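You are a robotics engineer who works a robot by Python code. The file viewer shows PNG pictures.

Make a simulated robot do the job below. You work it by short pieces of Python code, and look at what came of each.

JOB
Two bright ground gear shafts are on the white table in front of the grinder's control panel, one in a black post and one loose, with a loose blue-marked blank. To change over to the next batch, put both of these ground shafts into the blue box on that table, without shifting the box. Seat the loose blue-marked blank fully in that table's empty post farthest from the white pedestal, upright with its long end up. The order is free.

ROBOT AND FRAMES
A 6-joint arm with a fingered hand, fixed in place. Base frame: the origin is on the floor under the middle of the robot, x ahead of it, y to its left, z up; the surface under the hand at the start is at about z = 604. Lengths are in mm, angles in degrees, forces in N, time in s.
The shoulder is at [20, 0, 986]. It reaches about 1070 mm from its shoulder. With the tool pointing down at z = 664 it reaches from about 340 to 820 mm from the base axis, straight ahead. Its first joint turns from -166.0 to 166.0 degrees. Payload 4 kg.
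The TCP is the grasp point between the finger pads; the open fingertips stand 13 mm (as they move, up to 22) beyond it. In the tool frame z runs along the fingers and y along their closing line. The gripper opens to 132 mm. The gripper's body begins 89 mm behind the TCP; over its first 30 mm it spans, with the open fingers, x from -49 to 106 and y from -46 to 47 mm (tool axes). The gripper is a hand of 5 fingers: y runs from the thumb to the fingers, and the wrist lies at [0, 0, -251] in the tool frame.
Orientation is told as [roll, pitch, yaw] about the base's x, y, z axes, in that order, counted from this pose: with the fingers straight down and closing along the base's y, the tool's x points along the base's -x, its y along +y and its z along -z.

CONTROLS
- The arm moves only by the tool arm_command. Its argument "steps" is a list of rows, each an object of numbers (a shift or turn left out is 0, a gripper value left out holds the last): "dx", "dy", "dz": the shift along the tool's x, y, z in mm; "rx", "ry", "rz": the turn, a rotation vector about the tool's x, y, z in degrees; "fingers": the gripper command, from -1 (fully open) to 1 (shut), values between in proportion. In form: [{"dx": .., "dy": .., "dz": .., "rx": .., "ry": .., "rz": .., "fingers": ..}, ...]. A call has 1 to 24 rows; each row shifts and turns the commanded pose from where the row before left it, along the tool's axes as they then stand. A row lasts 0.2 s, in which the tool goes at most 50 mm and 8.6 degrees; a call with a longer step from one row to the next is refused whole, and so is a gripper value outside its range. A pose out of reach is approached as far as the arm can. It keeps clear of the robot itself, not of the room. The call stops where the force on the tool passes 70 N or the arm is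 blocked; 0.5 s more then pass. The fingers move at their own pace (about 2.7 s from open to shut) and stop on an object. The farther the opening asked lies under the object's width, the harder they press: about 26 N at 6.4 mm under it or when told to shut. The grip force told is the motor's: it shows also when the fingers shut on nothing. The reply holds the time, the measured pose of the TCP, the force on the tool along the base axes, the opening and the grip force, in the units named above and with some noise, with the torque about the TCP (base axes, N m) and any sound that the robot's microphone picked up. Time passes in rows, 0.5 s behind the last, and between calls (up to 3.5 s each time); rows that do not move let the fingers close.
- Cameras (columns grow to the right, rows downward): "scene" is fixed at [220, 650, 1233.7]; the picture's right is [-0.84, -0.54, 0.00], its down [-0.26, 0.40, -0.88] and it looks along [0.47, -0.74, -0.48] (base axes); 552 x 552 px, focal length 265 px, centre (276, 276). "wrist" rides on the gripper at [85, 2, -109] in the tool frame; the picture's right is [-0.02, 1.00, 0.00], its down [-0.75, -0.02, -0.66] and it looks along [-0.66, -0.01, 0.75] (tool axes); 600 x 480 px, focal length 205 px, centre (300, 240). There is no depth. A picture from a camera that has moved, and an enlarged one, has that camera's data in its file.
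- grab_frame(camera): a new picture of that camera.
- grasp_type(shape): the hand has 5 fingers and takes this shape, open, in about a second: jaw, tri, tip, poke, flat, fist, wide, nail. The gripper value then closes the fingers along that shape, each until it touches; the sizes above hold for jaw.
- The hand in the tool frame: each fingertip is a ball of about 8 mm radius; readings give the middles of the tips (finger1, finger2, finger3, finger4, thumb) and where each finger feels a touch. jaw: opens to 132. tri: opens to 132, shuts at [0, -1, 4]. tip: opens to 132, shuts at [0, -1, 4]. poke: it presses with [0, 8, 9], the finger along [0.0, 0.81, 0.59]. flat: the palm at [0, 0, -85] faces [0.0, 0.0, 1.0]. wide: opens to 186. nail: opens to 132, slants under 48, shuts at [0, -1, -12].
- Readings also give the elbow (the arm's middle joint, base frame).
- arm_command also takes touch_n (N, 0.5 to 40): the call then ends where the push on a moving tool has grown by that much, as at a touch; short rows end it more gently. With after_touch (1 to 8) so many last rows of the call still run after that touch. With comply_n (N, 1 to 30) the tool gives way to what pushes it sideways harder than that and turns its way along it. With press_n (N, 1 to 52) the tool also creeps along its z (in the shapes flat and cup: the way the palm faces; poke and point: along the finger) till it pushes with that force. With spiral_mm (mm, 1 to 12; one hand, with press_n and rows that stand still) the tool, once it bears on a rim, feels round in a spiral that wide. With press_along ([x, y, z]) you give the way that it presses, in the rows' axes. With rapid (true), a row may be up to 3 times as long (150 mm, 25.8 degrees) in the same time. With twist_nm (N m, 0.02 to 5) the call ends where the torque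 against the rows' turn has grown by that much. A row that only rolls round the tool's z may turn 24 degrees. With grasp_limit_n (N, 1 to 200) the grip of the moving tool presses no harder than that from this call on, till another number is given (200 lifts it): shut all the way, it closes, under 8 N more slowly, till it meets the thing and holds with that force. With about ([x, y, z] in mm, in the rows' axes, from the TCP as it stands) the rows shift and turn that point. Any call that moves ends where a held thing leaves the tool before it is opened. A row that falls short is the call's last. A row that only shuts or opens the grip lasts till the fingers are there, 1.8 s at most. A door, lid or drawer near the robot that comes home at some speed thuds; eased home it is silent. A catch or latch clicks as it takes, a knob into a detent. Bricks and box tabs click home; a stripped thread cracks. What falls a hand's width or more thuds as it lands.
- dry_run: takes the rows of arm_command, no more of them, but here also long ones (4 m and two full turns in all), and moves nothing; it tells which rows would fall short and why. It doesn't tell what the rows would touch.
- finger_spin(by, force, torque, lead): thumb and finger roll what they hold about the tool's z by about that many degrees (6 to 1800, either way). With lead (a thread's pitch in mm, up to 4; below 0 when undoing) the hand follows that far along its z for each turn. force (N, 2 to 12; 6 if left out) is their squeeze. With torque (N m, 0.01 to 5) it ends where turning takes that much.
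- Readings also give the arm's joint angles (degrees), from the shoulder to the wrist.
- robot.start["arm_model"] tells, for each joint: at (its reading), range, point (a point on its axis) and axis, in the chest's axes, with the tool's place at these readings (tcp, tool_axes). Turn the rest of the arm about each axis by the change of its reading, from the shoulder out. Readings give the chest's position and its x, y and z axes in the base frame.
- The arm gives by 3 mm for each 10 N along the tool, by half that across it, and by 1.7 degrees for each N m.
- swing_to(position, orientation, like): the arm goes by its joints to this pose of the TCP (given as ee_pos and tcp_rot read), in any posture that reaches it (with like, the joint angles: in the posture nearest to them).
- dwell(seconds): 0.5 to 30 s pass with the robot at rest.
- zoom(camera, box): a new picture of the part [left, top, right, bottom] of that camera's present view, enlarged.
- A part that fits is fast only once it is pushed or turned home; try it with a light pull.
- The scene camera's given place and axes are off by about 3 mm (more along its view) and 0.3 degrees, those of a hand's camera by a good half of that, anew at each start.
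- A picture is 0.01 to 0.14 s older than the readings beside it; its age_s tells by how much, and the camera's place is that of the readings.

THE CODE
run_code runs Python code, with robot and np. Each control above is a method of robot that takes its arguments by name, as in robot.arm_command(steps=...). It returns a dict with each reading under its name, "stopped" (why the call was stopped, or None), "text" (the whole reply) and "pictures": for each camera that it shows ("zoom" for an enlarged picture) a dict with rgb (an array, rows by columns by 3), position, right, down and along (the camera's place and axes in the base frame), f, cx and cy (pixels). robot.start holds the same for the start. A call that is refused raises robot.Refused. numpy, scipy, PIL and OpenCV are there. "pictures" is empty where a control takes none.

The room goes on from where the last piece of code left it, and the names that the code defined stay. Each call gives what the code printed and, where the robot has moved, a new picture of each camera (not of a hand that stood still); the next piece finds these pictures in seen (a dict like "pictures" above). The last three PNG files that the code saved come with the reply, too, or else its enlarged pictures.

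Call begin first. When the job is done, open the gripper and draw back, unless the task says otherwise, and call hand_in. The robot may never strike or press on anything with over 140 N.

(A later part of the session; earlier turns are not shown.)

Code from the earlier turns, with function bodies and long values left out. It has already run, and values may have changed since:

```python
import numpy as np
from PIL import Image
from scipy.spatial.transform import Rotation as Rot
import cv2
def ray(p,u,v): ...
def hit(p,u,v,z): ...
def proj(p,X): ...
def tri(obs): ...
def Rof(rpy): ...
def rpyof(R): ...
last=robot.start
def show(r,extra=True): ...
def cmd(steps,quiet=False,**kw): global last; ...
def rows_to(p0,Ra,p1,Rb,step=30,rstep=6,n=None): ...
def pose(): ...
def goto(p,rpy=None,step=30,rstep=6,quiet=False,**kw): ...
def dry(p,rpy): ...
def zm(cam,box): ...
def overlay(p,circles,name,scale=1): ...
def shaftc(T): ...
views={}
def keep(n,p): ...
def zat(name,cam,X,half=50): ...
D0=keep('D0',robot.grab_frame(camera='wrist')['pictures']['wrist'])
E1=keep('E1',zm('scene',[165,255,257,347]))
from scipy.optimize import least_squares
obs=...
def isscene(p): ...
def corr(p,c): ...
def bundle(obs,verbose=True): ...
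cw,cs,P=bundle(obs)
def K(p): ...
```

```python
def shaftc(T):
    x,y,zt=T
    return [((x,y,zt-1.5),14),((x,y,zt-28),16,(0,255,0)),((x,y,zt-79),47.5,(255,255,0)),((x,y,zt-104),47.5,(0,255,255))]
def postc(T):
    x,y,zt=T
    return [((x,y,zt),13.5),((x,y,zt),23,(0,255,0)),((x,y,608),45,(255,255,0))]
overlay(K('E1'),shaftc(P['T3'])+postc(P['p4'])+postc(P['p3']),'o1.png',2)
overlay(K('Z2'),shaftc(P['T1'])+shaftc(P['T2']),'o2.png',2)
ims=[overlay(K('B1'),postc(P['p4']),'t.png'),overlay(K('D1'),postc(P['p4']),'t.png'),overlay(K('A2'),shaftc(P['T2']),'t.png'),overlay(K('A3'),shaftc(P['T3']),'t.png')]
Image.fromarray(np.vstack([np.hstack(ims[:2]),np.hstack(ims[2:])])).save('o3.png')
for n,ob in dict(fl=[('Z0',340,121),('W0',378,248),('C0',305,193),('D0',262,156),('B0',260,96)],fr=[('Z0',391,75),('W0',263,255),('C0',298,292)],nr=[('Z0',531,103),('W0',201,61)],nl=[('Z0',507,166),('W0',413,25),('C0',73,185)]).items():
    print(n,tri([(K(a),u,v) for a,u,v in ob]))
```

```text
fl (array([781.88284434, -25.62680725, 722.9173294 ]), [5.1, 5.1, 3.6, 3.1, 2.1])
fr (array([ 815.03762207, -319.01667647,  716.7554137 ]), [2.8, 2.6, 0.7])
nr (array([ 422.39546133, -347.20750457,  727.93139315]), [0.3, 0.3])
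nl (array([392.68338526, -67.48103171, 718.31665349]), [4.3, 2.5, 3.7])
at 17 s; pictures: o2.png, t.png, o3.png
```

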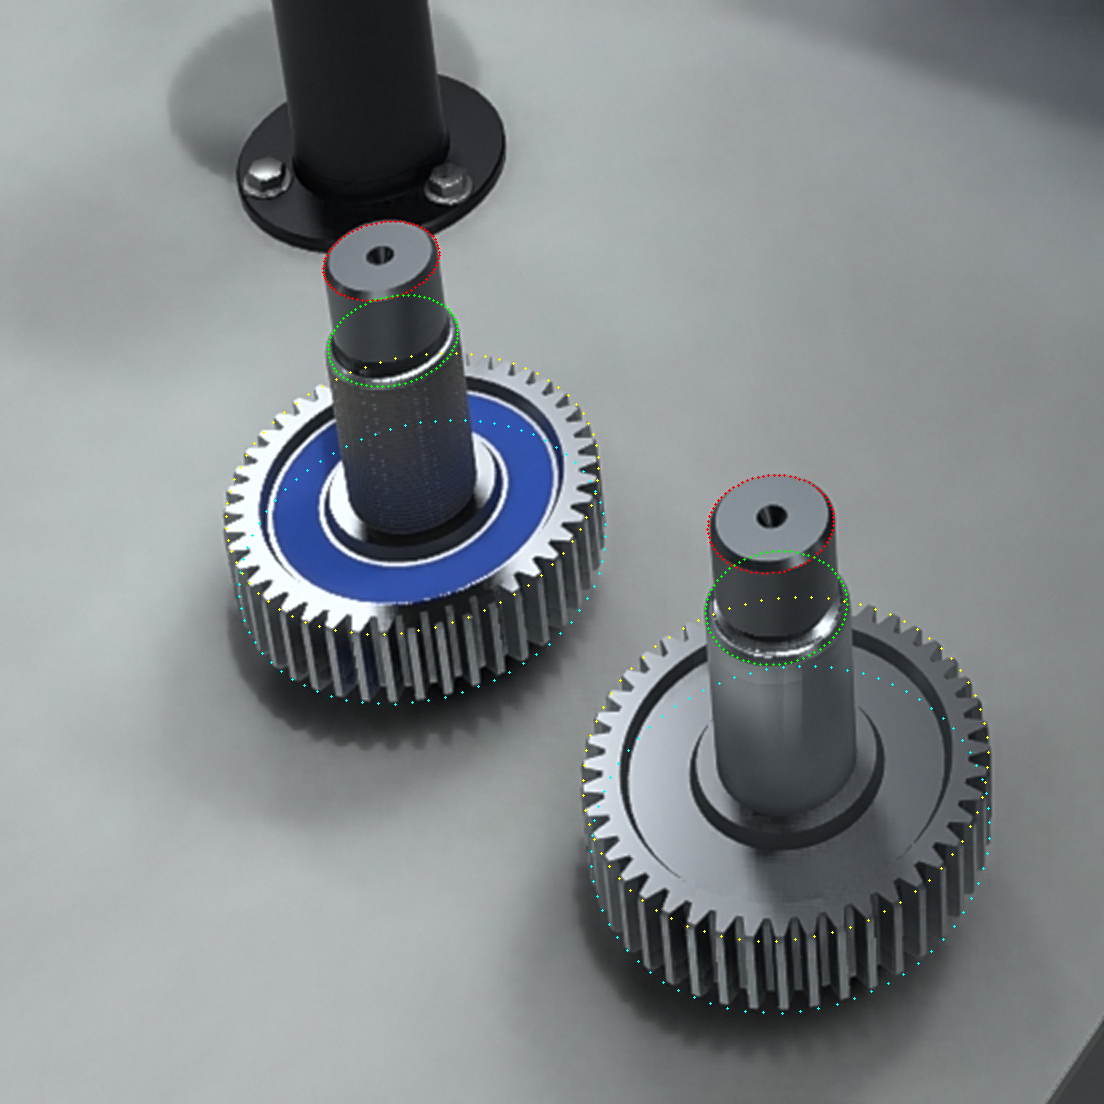

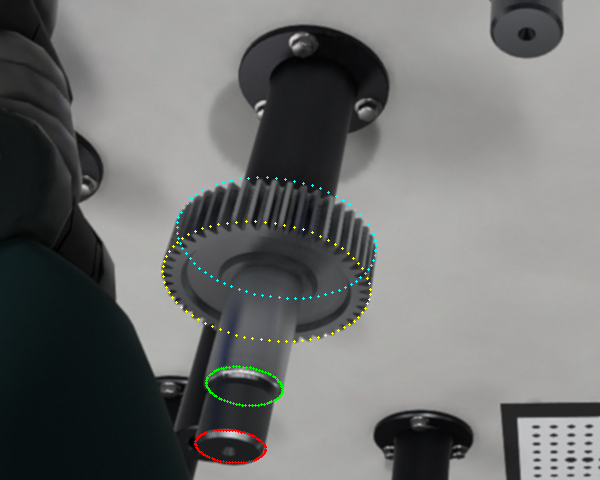

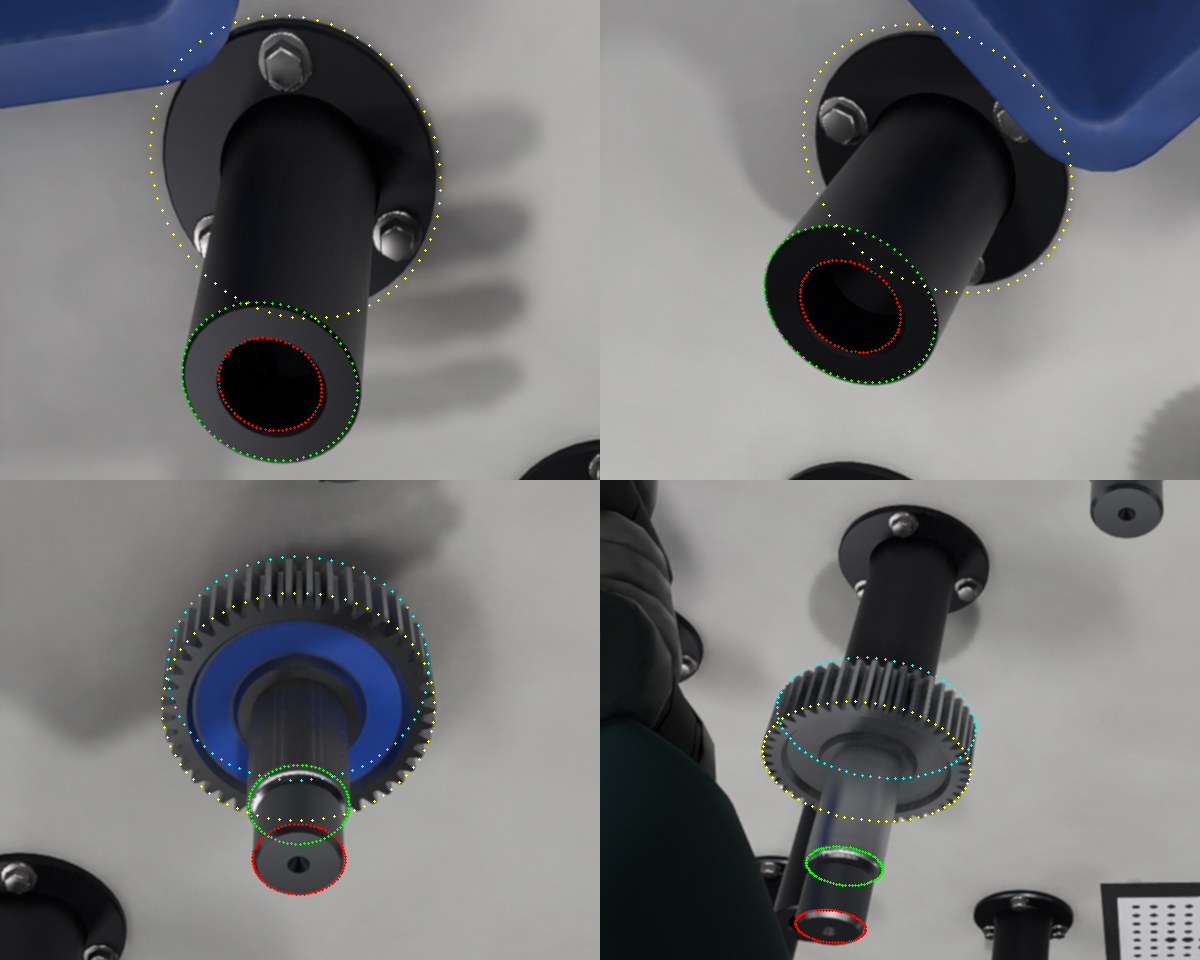

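```python
def upd():
    global last
    last=robot.dwell(seconds=0.5); return last
def fine(p,rpy=None,tol=0.5,n=3,**kw):
    for i in range(n):
        p0,Ra=pose()
        Rb=Ra if rpy is None else (rpy if np.ndim(rpy)==2 else Rof(rpy))
        if np.linalg.norm(p0-p)<tol and np.degrees(Rot.from_matrix(Ra.T@Rb).magnitude())<0.3: break
        r=goto(p,Rb,quiet=True,**kw)
        if r['stopped']: break
    show(last,False)
upd()
goto([600,150,930],[0,0,0],rstep=8)
T1=P['T1']
goto([T1[0],T1[1]-0.5,800],[0,0,0])
cmd([dict(fingers=-0.15)])
fine([T1[0],T1[1]-0.5,775],[0,0,0])
print(last['fingertips'])
F1=zat('F1','wrist',T1,60)
overlay(K('F1'),shaftc(T1),'o1.png');
```

```text
pos [599.3, 152.0, 931.9] rot [0.3, -0.1, -0.1] F [0.3, -0.2, 0.6] M [0.01, -0.02, 0.02] w 131.9 g 0.1 stop None
    joints allow a turn about the tool's z of: [240.0, -90.0]
pos [528.9, 291.4, 797.0] rot [-0.1, 0.1, 0.0] F [-0.5, -1.1, 0.4] M [0.0, 0.02, -0.02] w 131.9 g 0.0 stop None
    joints allow a turn about the tool's z of: [230.0, -110.0]
pos [529.1, 291.5, 797.0] rot [-0.1, 0.2, 0.0] F [-1.5, -0.1, 0.8] M [-0.01, 0.0, 0.01] w 75.0 g 0.0 stop None
    mean force: [-0.11, -0.16, -0.11]
    joints allow a turn about the tool's z of: [230.0, -110.0]
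pos [527.3, 291.6, 776.1] rot [0.0, 0.3, -0.1] F [0.5, -1.4, 0.5] M [0.03, -0.01, 0.0] w 75.4 g 0.1 stop None
[[34.7, 45.9, 4.5], [12.2, 46.2, 5.0], [-11.6, 46.3, 5.0], [-34.5, 45.8, 4.6], [0.3, -48.2, 3.1]]
at 25 s; pictures: scene, wrist, o1.png
```

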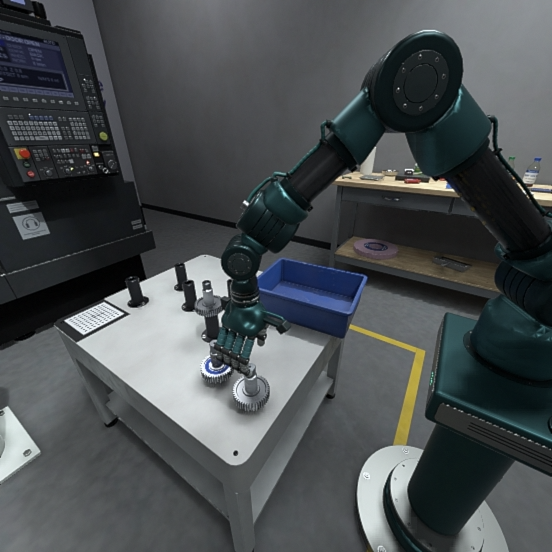

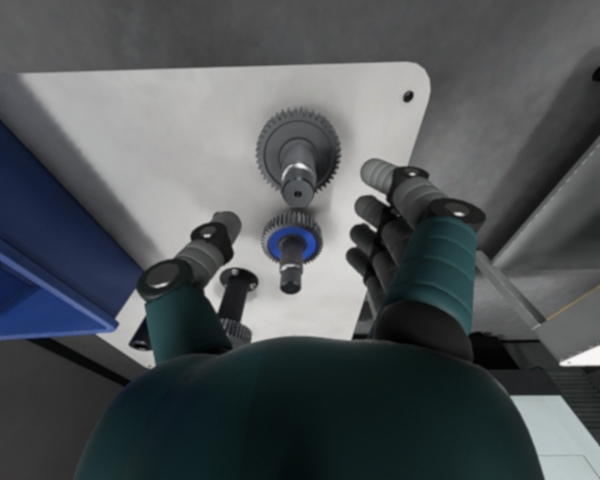

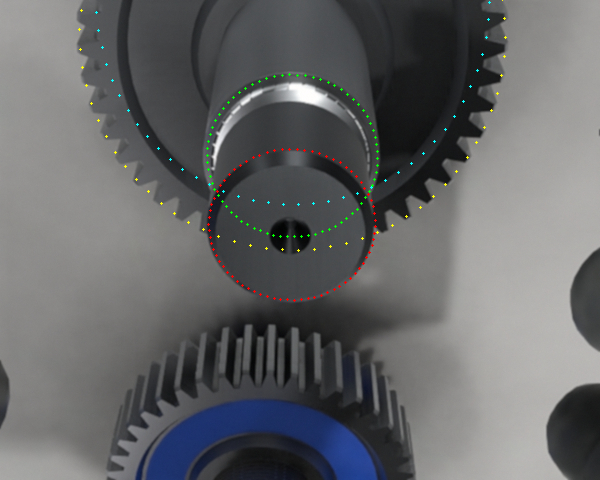

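```python
obs.append(('T1','F1',290,236))
F2=zat('F2','wrist',P['T2'],50)
goto([T1[0],T1[1]-0.3,690],[0,0,0],step=10,touch_n=6)
fine([T1[0],T1[1]-0.3,690],[0,0,0],n=2,touch_n=6)
print(proj(K('F2'),P['T2']))
```

```text
pos [527.9, 290.8, 745.2] rot [-0.1, 0.2, -0.1] F [0.2, 0.2, 0.7] M [-0.02, 0.01, 0.01] w 75.3 g 0.0 stop stopped in row 5: the force on the tool changed by as much as was asked; the commanded pose now lies on the row's line, as far along as the tool got
    touch: [-, -, -, -, [-0.1, -54.8, 13.2]]
    joints allow a turn about the tool's z of: [230.0, -110.0]
    stopped in row 5: the force on the tool changed by as much as was asked; the commanded pose now lies on the row's line, as far along as the tool got
pos [526.1, 291.9, 744.1] rot [-0.1, 0.2, -0.1] F [-0.8, 1.0, 1.1] M [-0.08, 0.01, 0.0] w 75.4 g 0.0 stop stopped in row 1: the force on the tool changed by as much as was asked; the commanded pose now lies on the row's line, as far along as the tool got
    touch: [-, -, -, -, [0.3, -55.3, 13.0]]
    joints allow a turn about the tool's z of: [230.0, -110.0]
    stopped in row 1: the force on the tool changed by as much as was asked; the commanded pose now lies on the row's line, as far along as the tool got
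pos [526.1, 291.9, 744.1] rot [-0.1, 0.2, -0.1] F [-0.8, 1.0, 1.1] M [-0.08, 0.01, 0.0] w 75.4 g 0.0 stop stopped in row 1: the force on the tool changed by as much as was asked; the commanded pose now lies on the row's line, as far along as the tool got
[293.51762472 232.92734835]
at 28 s; pictures: scene, wrist, 055_zoom.png
```

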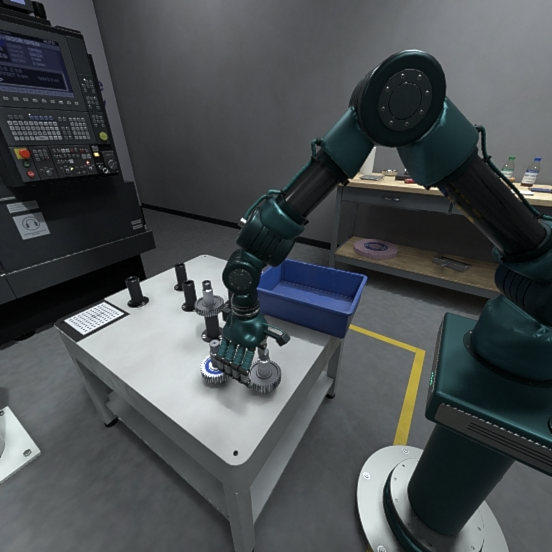

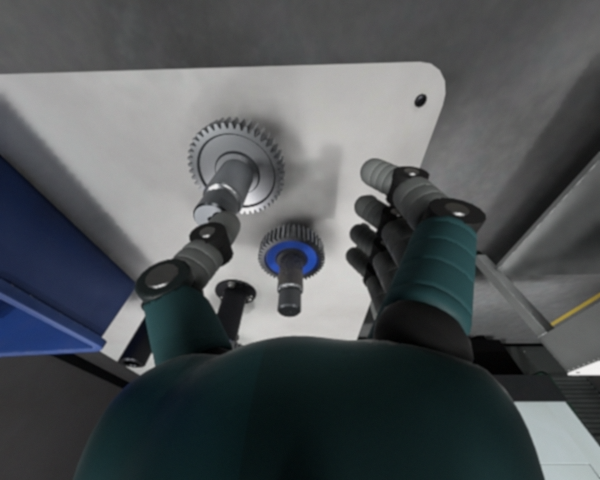

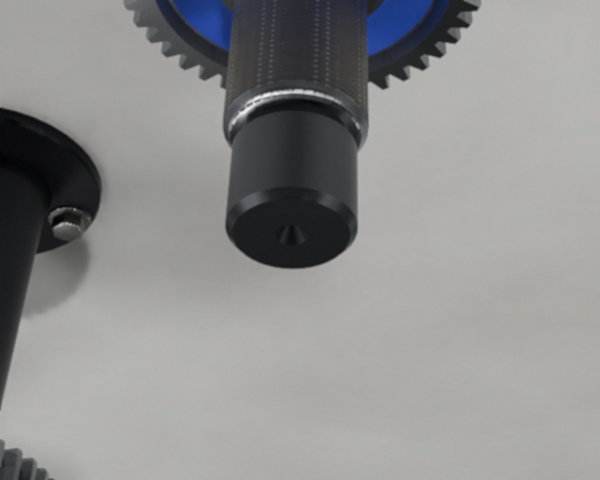

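```python
G1=keep('G1',zm('wrist',[160,110,310,230]));G2=keep('G2',zm('scene',[195,320,295,420]))
upd();show(last)
```

```text
pos [526.1, 291.8, 744.2] rot [-0.1, 0.2, -0.1] F [-0.5, 0.7, 1.8] M [-0.06, -0.02, 0.01] w 75.4 g 0.0 stop None
    mean force: [-0.25, 0.21, 0.78]
    touch: [-, -, -, -, [0.3, -54.9, 12.8]]
at 29 s; pictures: scene, wrist, 059_zoom.png, 060_zoom.png
```

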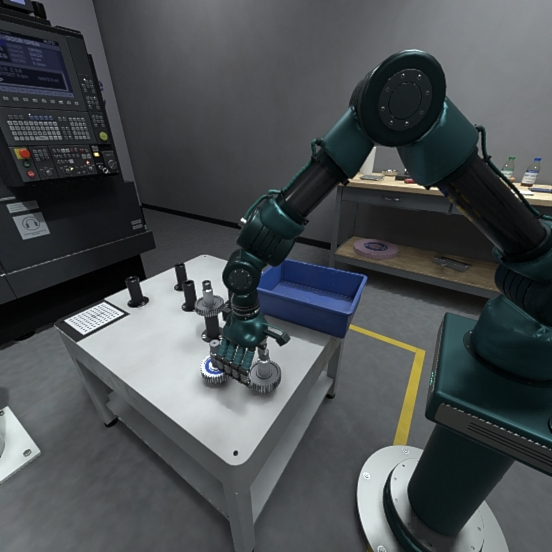

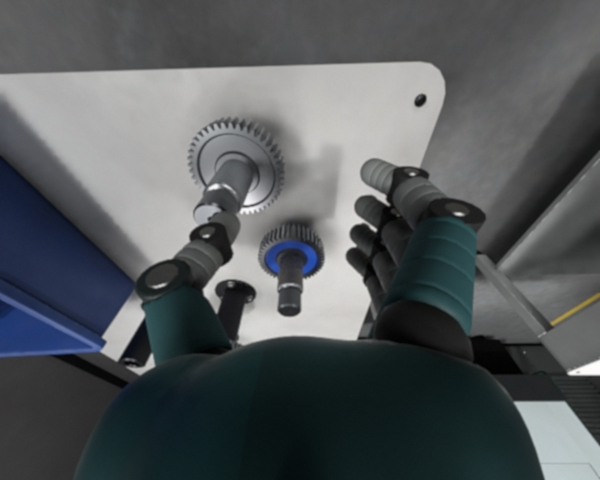

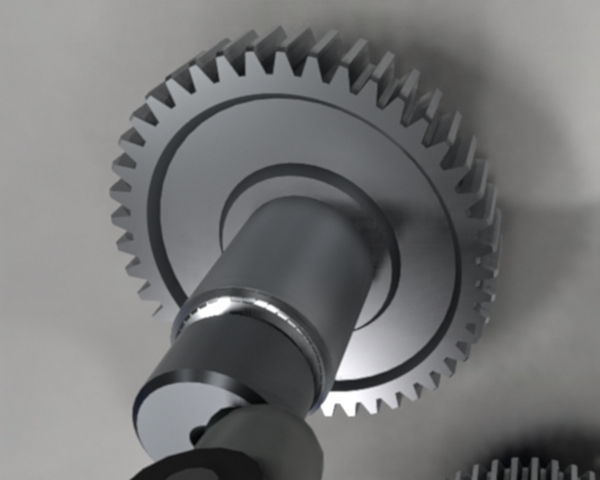

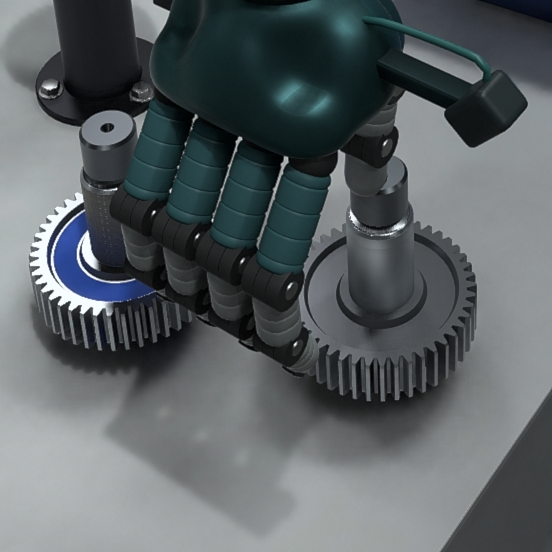

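```python
cmd([dict(dz=-4),dict(dz=-10),dict(dz=-18)])
upd()
G3=zat('G3','wrist',(526,232,715),60);G4=keep('G4',zm('scene',[195,320,295,420]))
```

```text
pos [529.8, 291.9, 776.4] rot [0.0, 0.2, -0.1] F [-0.2, -0.3, 0.2] M [0.0, 0.0, 0.02] w 75.3 g 0.0 stop None
    joints allow a turn about the tool's z of: [230.0, -110.0]
at 30 s; pictures: scene, wrist, 066_zoom.png, 067_zoom.png
```

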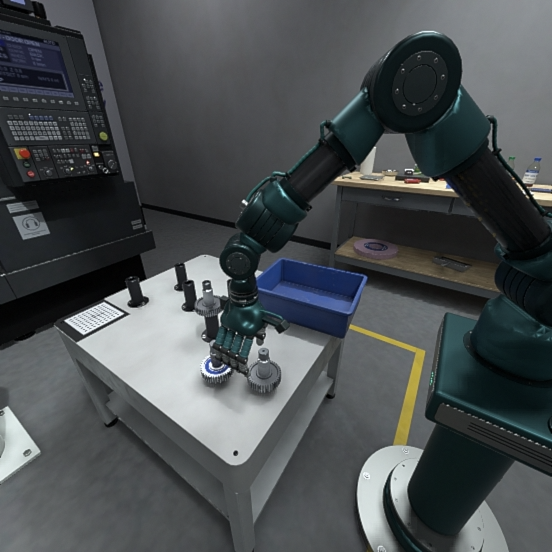

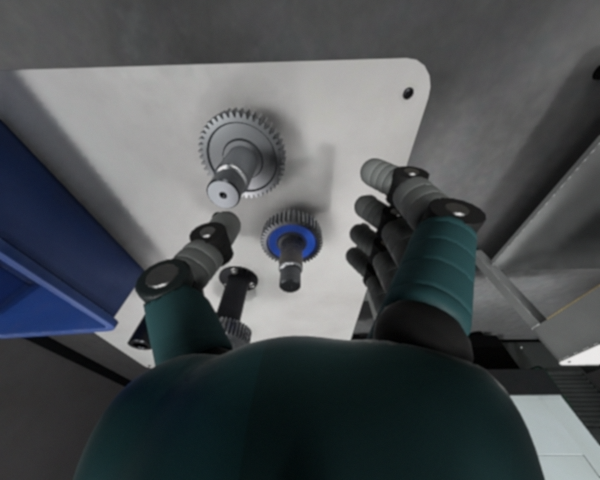

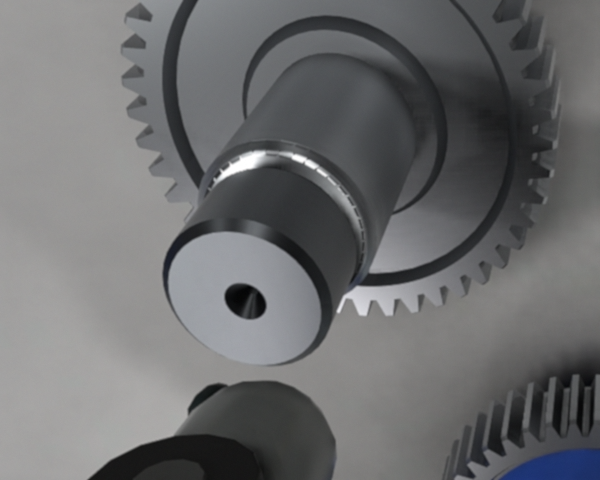

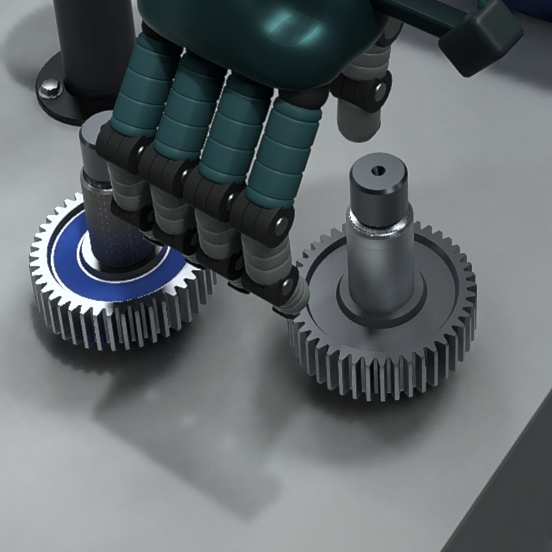

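```python
obs+= [('T1b','G3',245,301),('T1b','G4',378,171),('T2','F2',290.5,235)]
cw,cs,P=bundle(obs)
T1=P['T1b']
goto([T1[0],T1[1]-0.3,770],[0,0,0])
fine([T1[0],T1[1]-0.3,760],[0,0,0])
G5=zat('G5','wrist',T1-[0,0,15],60)
overlay(K('G5'),shaftc(T1),'o1.png');
```

```text
cw [ 1.05  0.45 -0.25 -0.17  0.2   0.3 ] [0.76 1.12 1.01 0.12 0.11 0.08]
cs [ 1.32 -3.69 -0.55  0.26 -0.17 -0.07]
T1 [526.5 292.3 731.9] [1.  0.6 2.2]
T1b [532.1 226.3 727.5] [2.  1.9 3.7]
T2 [658.6 278.8 732.5] [0.8 0.6 1.7]
T3 [802.3 154.5 821.8] [0.6 0.5 1.6]
b4a [830.5 -29.6 615.4] [0.7 0.6 2.3]
b4b [ 8.814e+02 -4.000e-01  6.154e+02] [0.8 0.6 2.3]
p1 [1218.   178.2  719.2] [2.  0.9 2.3]
p2 [1160.6  -12.4  717.8] [2.3 0.9 2.5]
p3 [1004.8   74.4  718.2] [1.2 0.6 2.1]
p4 [865.1 -31.  716. ] [0.6 0.5 2. ]
[('p4', 'E1', [0.1, 0.8]), ('p4', 'Za', [0.5, 1.9]), ('T3', 'D2', [1.0, 0.6])]
pos [532.2, 224.6, 772.0] rot [0.1, -0.3, 0.1] F [-0.8, 0.4, -0.2] M [0.05, 0.03, 0.0] w 75.4 g 0.1 stop None
    joints allow a turn about the tool's z of: [230.0, -100.0]
pos [531.4, 227.8, 760.6] rot [-0.3, 0.1, -0.3] F [0.2, -0.6, 0.1] M [0.0, 0.01, -0.03] w 75.4 g 0.0 stop None
at 33 s; pictures: scene, wrist, o1.png
```

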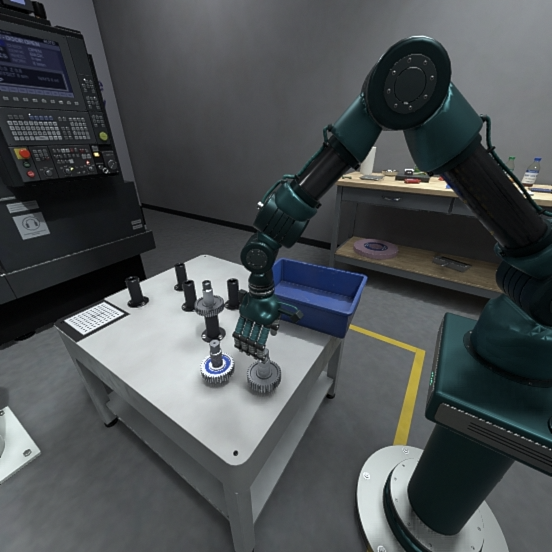

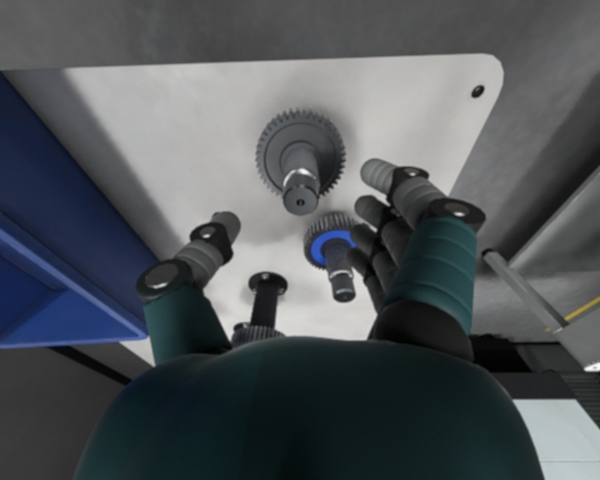

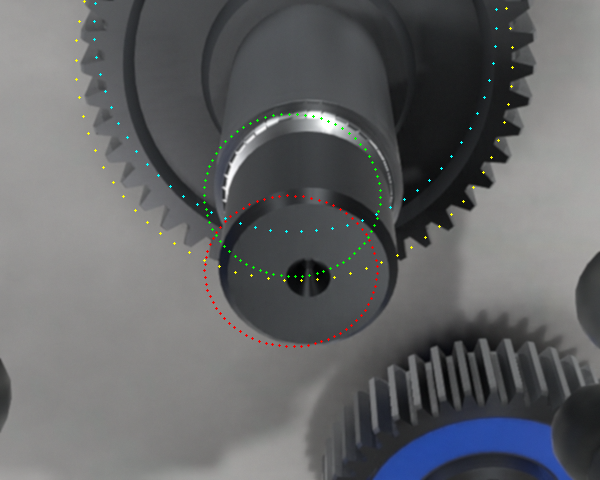

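```python
obs+= [('T1b','G5',308,277)]
cw,cs,P=bundle(obs,False)
print(P['T1b'],hit(K('G5'),308,277,731.5),hit(K('G3'),245,301,731.5),hit(K('G4'),378,171,731.5))
T1=hit(K('G5'),308,277,731.5)
r=goto([T1[0],T1[1],725],[0,0,0],step=10,touch_n=6)
if not r['stopped']: r=goto([T1[0],T1[1],690],[0,0,0],step=10,touch_n=6)
```

```text
[529.44812998 228.87255003 731.70999039] [529.24179821 229.11954688 731.5       ] [529.80195935 227.98238237 731.5       ] [529.70307446 229.01983417 731.5       ]
pos [528.3, 228.4, 723.0] rot [0.3, 0.1, 0.2] F [0.5, 0.2, -0.1] M [-0.01, 0.0, 0.0] w 75.4 g 0.2 stop None
    joints allow a turn about the tool's z of: [230.0, -100.0]
pos [529.6, 228.5, 691.6] rot [-0.2, -0.1, -0.2] F [0.0, -0.4, -0.4] M [0.0, -0.01, 0.01] w 75.4 g 0.1 stop None
    joints allow a turn about the tool's z of: [230.0, -100.0]
at 37 s; pictures: scene, wrist
```

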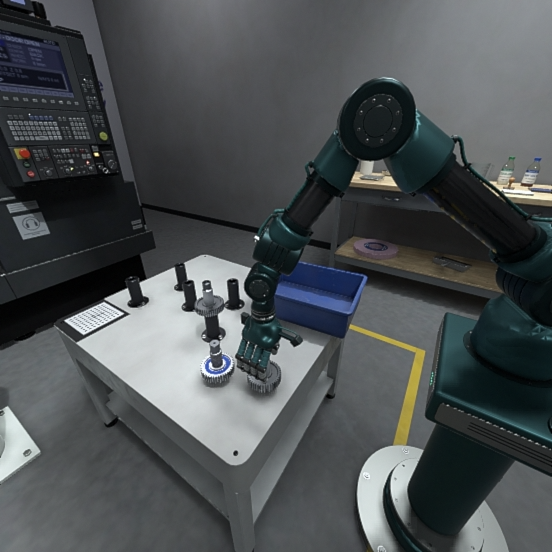

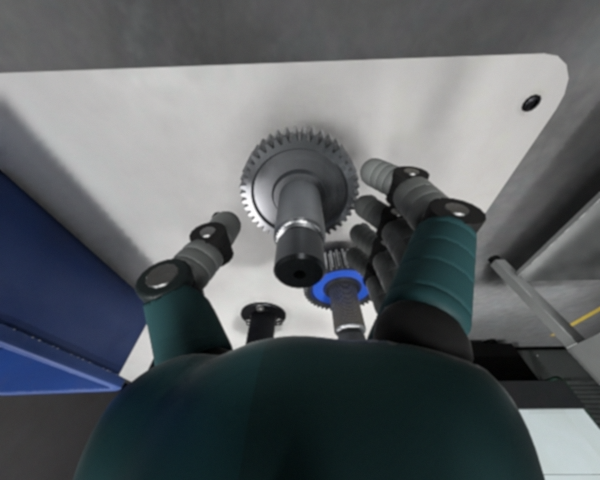

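```python
cmd([dict(fingers=0.3)])
cmd([dict(fingers=1),dict(),dict(),dict()])
print(last['fingertips'])
H1=zat('H1','wrist',T1-[0,0,40],100)
```

```text
pos [529.3, 228.8, 691.2] rot [-0.2, -0.1, -0.2] F [0.3, -0.6, 0.6] M [-0.02, 0.01, 0.0] w 45.1 g 0.1 stop None
    mean force: [0.07, -0.09, 0.02]
    joints allow a turn about the tool's z of: [230.0, -100.0]
pos [527.7, 227.8, 690.8] rot [-0.2, -0.1, -0.2] F [-0.7, -1.5, 0.0] M [0.09, 0.0, 0.06] w 21.2 g 26.8 stop None
    mean force: [0.02, 0.38, 0.18]
    touch: [-, [8.4, 15.9, 5.1], [-8.8, 17.3, 4.9], -, [-0.1, -13.5, 1.8]]
    joints allow a turn about the tool's z of: [230.0, -100.0]
[[35.0, 4.0, 3.3], [12.1, 21.0, 4.8], [-12.2, 22.2, 4.8], [-35.0, 3.8, 3.1], [0.0, -22.0, 2.0]]
at 41 s; pictures: scene, wrist, 082_zoom.png
```

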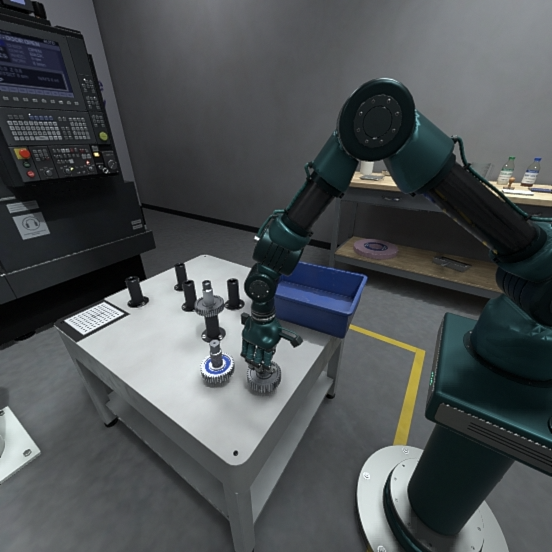

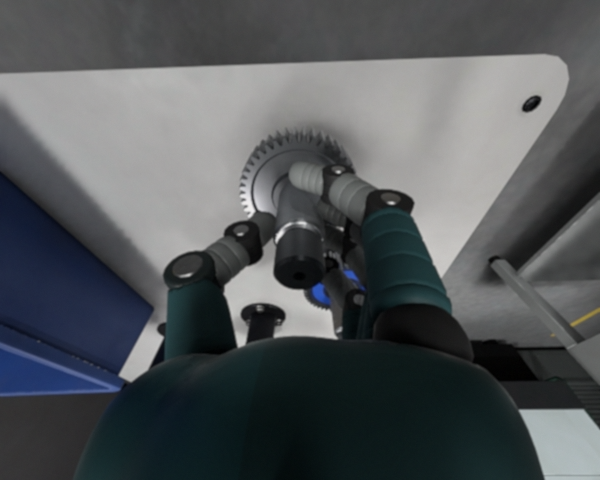

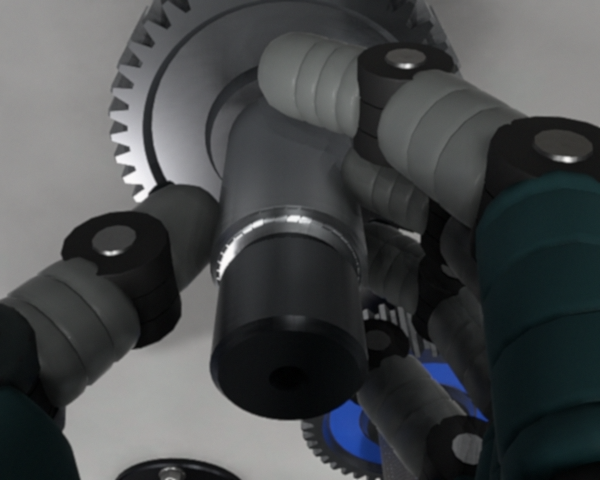

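```python
cmd([dict(dz=-3)]*5)
upd();show(last);print(last['fingertips'])
box=[int(x) for x in (0,0,0,0)]
def samezoom(name,ref,cam='wrist'):
    p=views[ref];base=robot.start['pictures'][cam];s=p['f']/base['f'];H,W=p['rgb'].shape[:2]
    l=base['cx']-p['cx']/s;t=base['cy']-p['cy']/s
    return keep(name,zm(cam,[round(l),round(t),round(l+W/s),round(t+H/s)]))
H2=samezoom('H2','H1')
H3=keep('H3',zm('scene',[215,320,315,420]))
```

```text
pos [531.2, 227.9, 705.0] rot [-0.3, -0.1, -0.2] F [0.2, -0.3, -16.6] M [-0.02, 0.01, 0.02] w 16.4 g 26.1 stop None
    touch: [-, [7.6, 18.4, 6.1], [-9.5, 19.3, 5.9], -, [0.3, -12.0, 1.6]]
    joints allow a turn about the tool's z of: [230.0, -100.0]
pos [529.4, 229.6, 704.4] rot [-0.3, -0.1, -0.2] F [0.4, 0.5, -16.3] M [-0.03, 0.02, -0.03] w 16.4 g 26.2 stop None
    mean force: [0.12, -0.05, -16.34]
    touch: [-, [8.1, 17.7, 6.1], [-9.2, 19.0, 6.4], -, [0.3, -10.9, 0.9]]
[[35.8, -3.9, 1.5], [11.8, 22.7, 6.1], [-12.5, 23.6, 6.3], [-34.3, -4.2, 0.9], [0.1, -19.0, 2.2]]
at 43 s; pictures: scene, wrist, 086_zoom.png, 087_zoom.png
```

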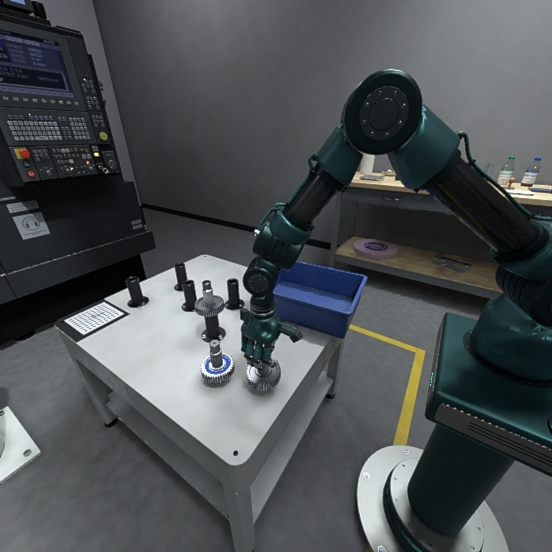

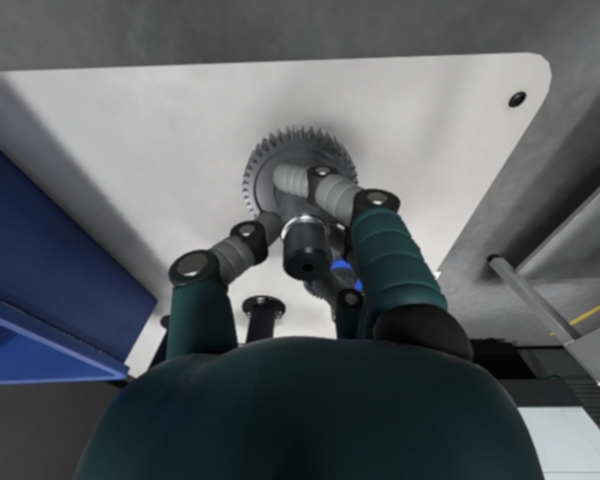

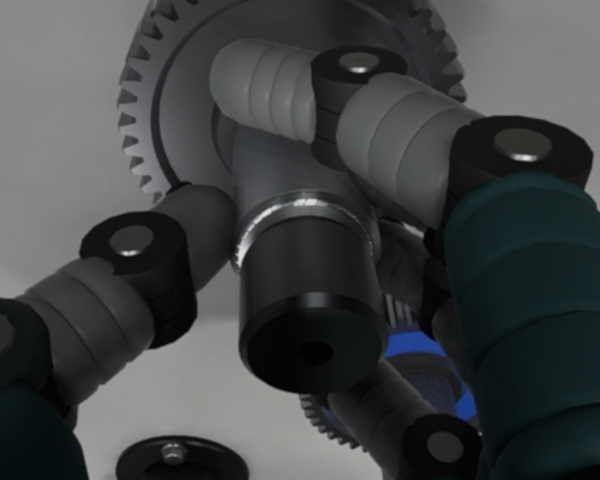

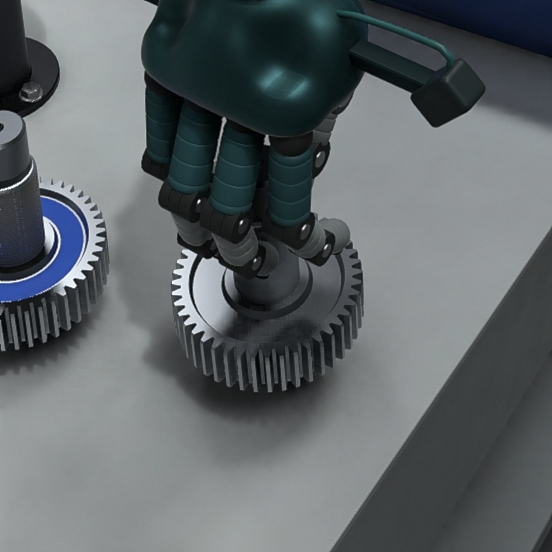

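```python
last=robot.dwell(seconds=4);show(last);print(last['fingertips'])
H4=samezoom('H4','H1')
def intool(p,u,v,r=None):
    # ray in the tool frame
    r=r or last
    o,d=ray(K(p),u,v);R=Rof(r['tcp_rot']);return R.T@(o-np.array(r['ee_pos'])),R.T@d
Image.fromarray(np.hstack([H2['rgb'],H4['rgb']])).save('o1.png')
```

```text
pos [529.4, 229.6, 704.4] rot [-0.2, -0.1, -0.2] F [-0.5, 0.7, -16.7] M [-0.04, -0.01, 0.01] w 14.4 g 25.4 stop None
    mean force: [0.02, 0.07, -16.24]
    touch: [-, [7.7, 17.6, 5.7], [-8.5, 19.5, 7.0], -, [-0.4, -11.8, 3.2]]
[[35.8, -3.9, 1.5], [11.4, 21.7, 6.7], [-12.5, 23.6, 6.3], [-34.3, -4.2, 0.9], [0.6, -19.3, 2.9]]
at 47 s; pictures: scene, wrist, o1.png
```

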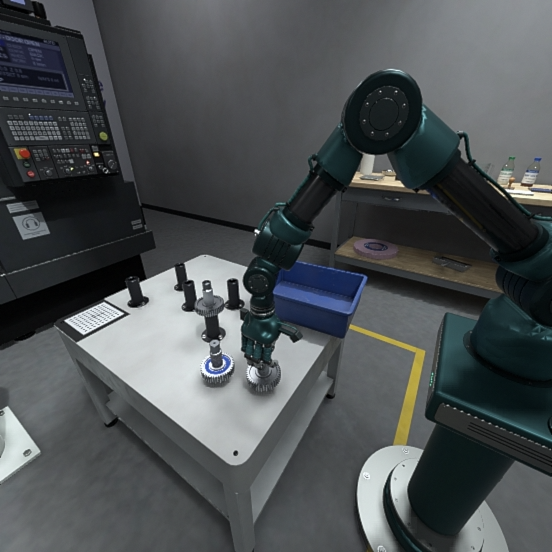

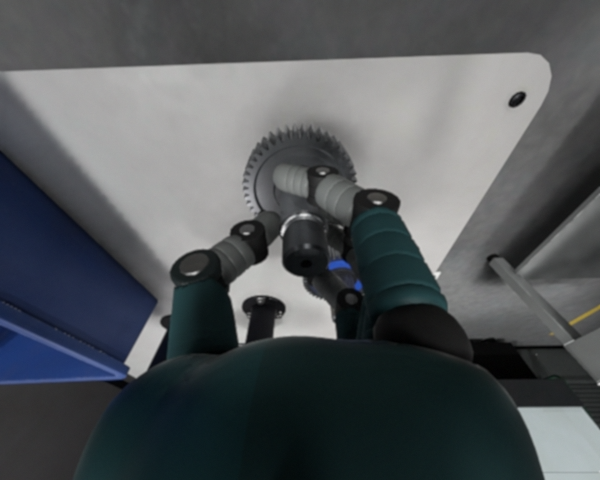

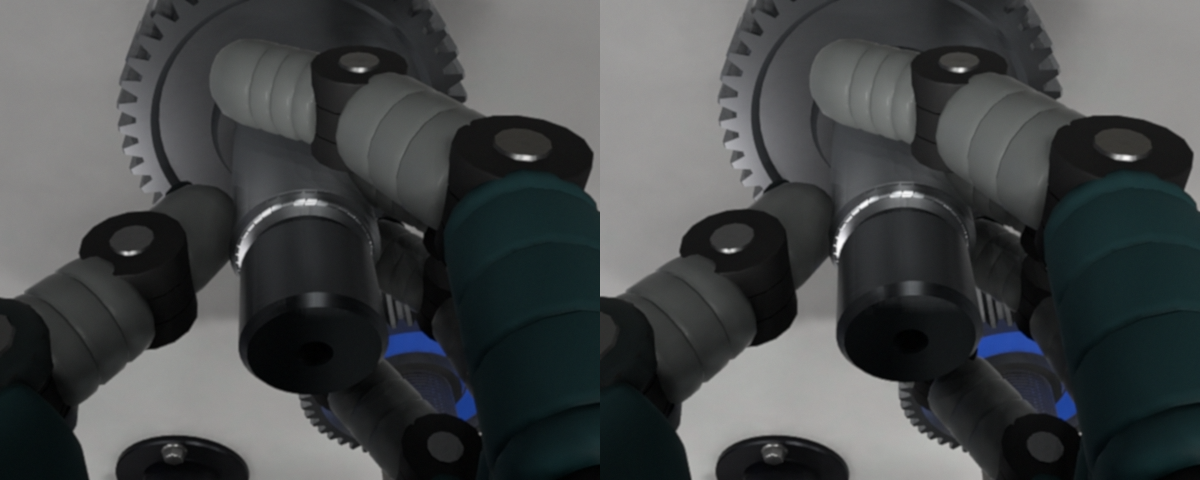

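```python
cmd([dict(dz=1.5)]*8,touch_n=11)
upd();show(last);print(last['fingertips'])
H5=samezoom('H5','H1')
H6=keep('H6',zm('scene',[215,320,315,420]))
```

```text
pos [531.1, 227.8, 701.8] rot [-0.2, 0.0, -0.2] F [0.3, -0.5, -14.9] M [-0.04, -0.01, -0.02] w 14.5 g 25.6 stop stopped in row 8: the force on the tool changed by as much as was asked; the commanded pose now lies on the row's line, as far along as the tool got
    touch: [-, [8.6, 17.1, 6.2], [-8.9, 19.0, 6.1], -, [-0.1, -12.0, 2.9]]
    joints allow a turn about the tool's z of: [230.0, -100.0]
    stopped in row 8: the force on the tool changed by as much as was asked; the commanded pose now lies on the row's line, as far along as the tool got
pos [531.2, 227.8, 701.8] rot [-0.3, 0.0, -0.2] F [-0.2, -0.8, -13.3] M [-0.11, 0.02, 0.03] w 14.5 g 25.6 stop None
    mean force: [-0.35, -0.57, -13.75]
    touch: [-, [7.7, 16.8, 5.5], [-9.4, 18.2, 5.8], -, [-0.2, -12.3, 3.3]]
[[35.8, -3.9, 1.5], [11.4, 21.7, 6.7], [-12.5, 23.6, 6.3], [-34.3, -4.2, 0.9], [0.6, -19.3, 2.9]]
at 49 s; pictures: scene, wrist, 094_zoom.png, 095_zoom.png
```

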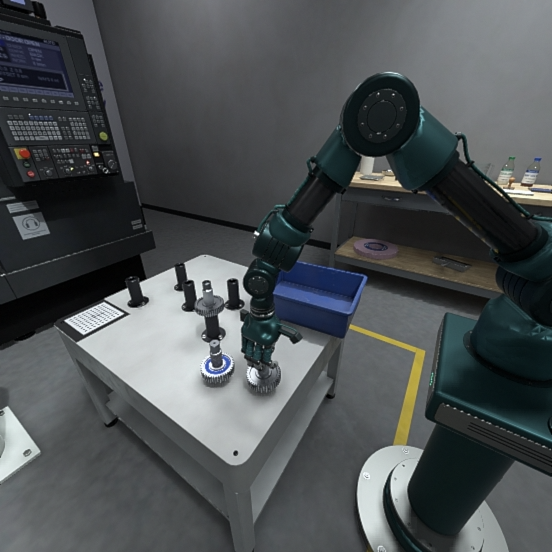

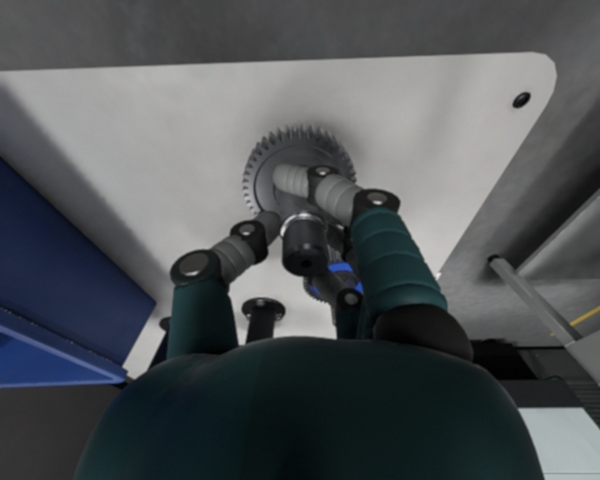

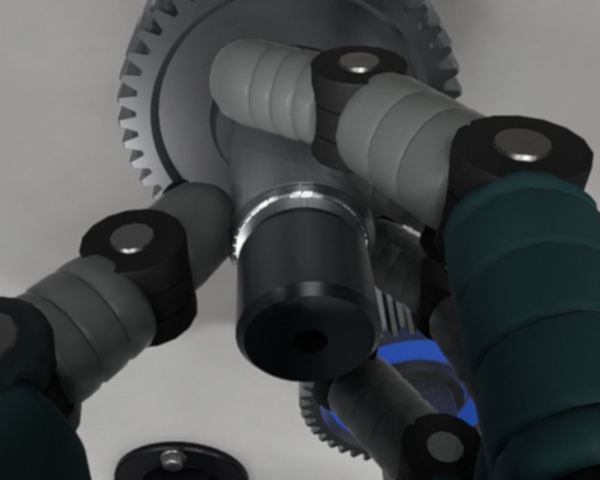

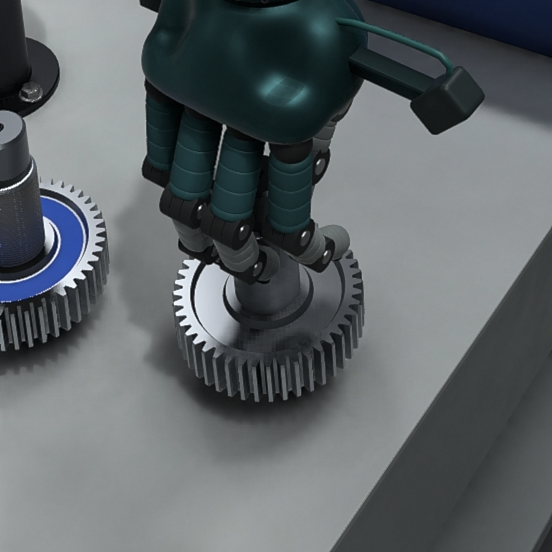

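```python
for i in range(5):
    cmd([dict(dz=1.0),dict(),dict()],quiet=True)
    print(last['ee_pos'],last['wrist_force'])
    if last['wrist_force'][2]>-3: break
cmd([dict(fingers=-0.15),dict()])
H7=samezoom('H7','H1')
```

```text
[531.2, 227.8, 701.7] [-1.0, -1.2, -13.2]
[528.7, 228.7, 701.0] [-0.2, -0.8, -10.4]
[530.8, 227.7, 701.1] [-0.9, -0.9, -6.6]
[530.7, 227.5, 700.9] [-0.8, -1.4, -4.7]
[530.6, 227.3, 700.7] [-1.4, -1.4, -0.9]
pos [529.1, 227.7, 701.6] rot [-0.2, -0.1, -0.2] F [0.4, -0.3, -0.4] M [-0.01, -0.05, -0.02] w 77.5 g 0.0 stop None
    mean force: [-0.26, -0.39, -1.76]
    joints allow a turn about the tool's z of: [230.0, -100.0]
at 57 s; pictures: scene, wrist, 103_zoom.png
```

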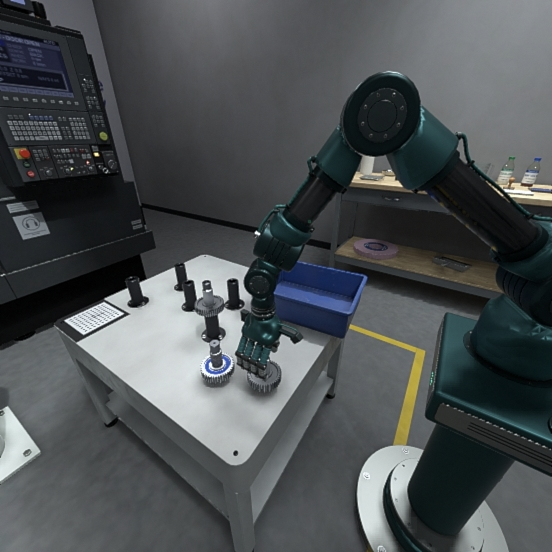

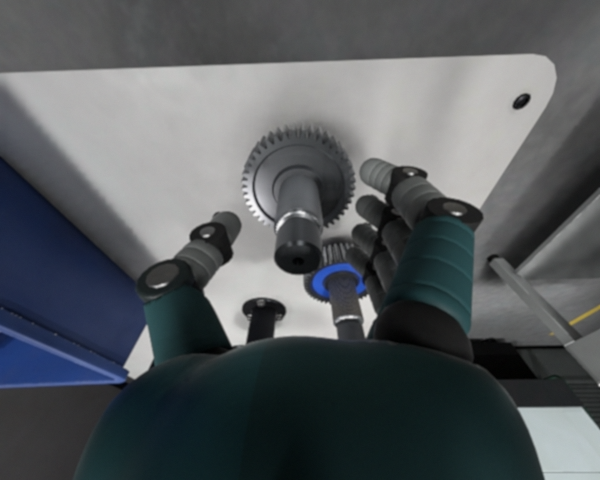

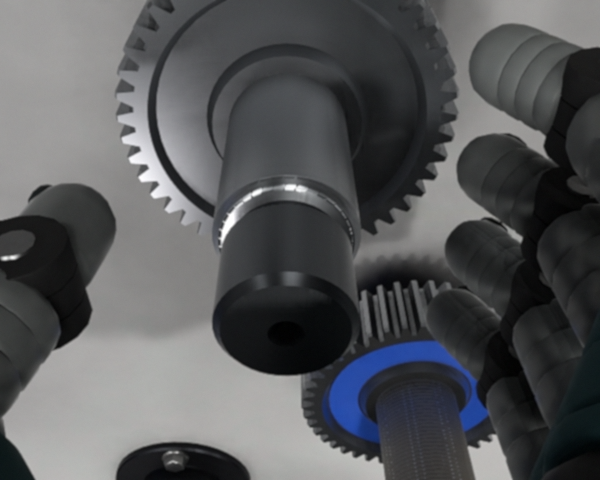

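```python
T1=hit(K('H7'),286,333,731.5);print(T1)
goto([T1[0],T1[1]-2,676],[0,0,0],step=8,touch_n=6)
cmd([dict(fingers=0.3)])
cmd([dict(fingers=1),dict(),dict(),dict()]);print(last['fingertips'])
for i in range(3):
    last=robot.dwell(seconds=1);print(last['width'],last['grasp_force'],last['fingertips'])
I1=keep('I1',zm('wrist',[200,170,400,330]))
cmd([dict(dz=-2)]*7);print(last['fingertips'])
I2=samezoom('I2','I1')
last=robot.dwell(seconds=2);show(last);print(last['fingertips'])
I3=samezoom('I3','I1')
last=robot.dwell(seconds=3);show(last);print(last['fingertips'])
I4=samezoom('I4','I1')
Image.fromarray(np.vstack([np.hstack([I1['rgb'],I2['rgb']]),np.hstack([I3['rgb'],I4['rgb']])])).save('o1.png')
```

```text
[531.31969848 227.89542446 731.5       ]
pos [532.3, 229.0, 669.4] rot [0.3, 0.0, -0.1] F [0.1, 0.0, 0.1] M [0.01, 0.03, 0.0] w 77.4 g 0.2 stop None
    joints allow a turn about the tool's z of: [230.0, -100.0]
pos [532.3, 228.9, 669.5] rot [0.2, 0.0, -0.2] F [0.4, -0.4, 0.8] M [-0.02, 0.01, 0.02] w 45.5 g 0.2 stop None
    mean force: [0.1, -0.14, 0.1]
    joints allow a turn about the tool's z of: [230.0, -100.0]
pos [532.6, 228.1, 668.5] rot [0.2, 0.1, -0.2] F [0.0, -1.5, -0.2] M [0.04, -0.02, -0.01] w 20.3 g 18.5 stop None
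    mean force: [0.09, 0.25, 0.18]
    touch: [-, [8.7, 17.6, 4.5], [-8.0, 14.2, 4.6], -, [0.9, -15.4, 2.1]]
    joints allow a turn about the tool's z of: [230.0, -100.0]
[[34.7, 5.1, 3.6], [12.0, 23.1, 5.6], [-12.0, 19.3, 4.6], [-35.0, 5.1, 3.9], [-0.1, -21.5, 1.9]]
18.5 18.1 [[35.2, 1.2, 1.6], [12.0, 23.1, 5.6], [-12.0, 19.3, 4.6], [-35.1, 1.7, 1.9], [-0.3, -20.7, 2.8]]
18.5 17.7 [[35.2, 1.2, 1.6], [12.0, 23.1, 5.6], [-12.0, 19.3, 4.6], [-35.1, 1.7, 1.9], [-0.3, -20.7, 2.8]]
18.5 18.9 [[35.2, 1.2, 1.6], [12.0, 23.1, 5.6], [-12.0, 19.3, 4.6], [-35.1, 1.7, 1.9], [-0.3, -20.7, 2.8]]
pos [531.6, 226.0, 680.8] rot [0.2, 0.0, -0.1] F [1.3, 0.2, -9.5] M [-0.04, -0.04, 0.05] w 14.4 g 25.5 stop None
    touch: [-, [11.2, 20.8, 6.3], [-6.0, 12.0, 4.2], -, [1.8, -10.9, 2.6]]
    joints allow a turn about the tool's z of: [230.0, -100.0]
[[35.1, -3.8, 1.1], [11.3, 26.1, 5.8], [-12.6, 14.7, 3.7], [-34.1, -2.8, 1.2], [0.0, -18.3, 1.9]]
pos [531.7, 225.9, 680.9] rot [0.2, -0.1, -0.1] F [1.1, -0.3, -7.7] M [-0.04, -0.09, 0.02] w 13.4 g 25.7 stop None
    mean force: [0.46, -0.63, -8.9]
    touch: [-, [10.5, 21.4, 6.0], [-7.0, 12.3, 5.1], -, [2.1, -10.9, 3.4]]
[[34.4, -4.0, 0.5], [11.3, 26.1, 5.8], [-12.0, 14.9, 5.5], [-34.9, -4.6, -0.1], [0.0, -18.3, 1.9]]
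pos [531.7, 225.8, 681.2] rot [0.0, -0.2, -0.2] F [1.5, 0.1, -7.4] M [-0.03, -0.06, 0.02] w 11.3 g 25.6 stop None
    mean force: [0.9, -0.68, -7.63]
    touch: [-, [10.9, 21.2, 6.5], [-6.7, 12.3, 4.8], -, [2.2, -11.2, 2.8]]
[[35.2, -6.1, -0.1], [12.4, 24.7, 6.1], [-12.0, 14.9, 5.5], [-34.7, -6.4, 0.2], [-0.2, -18.5, 3.6]]
at 72 s; pictures: scene, wrist, o1.png
```

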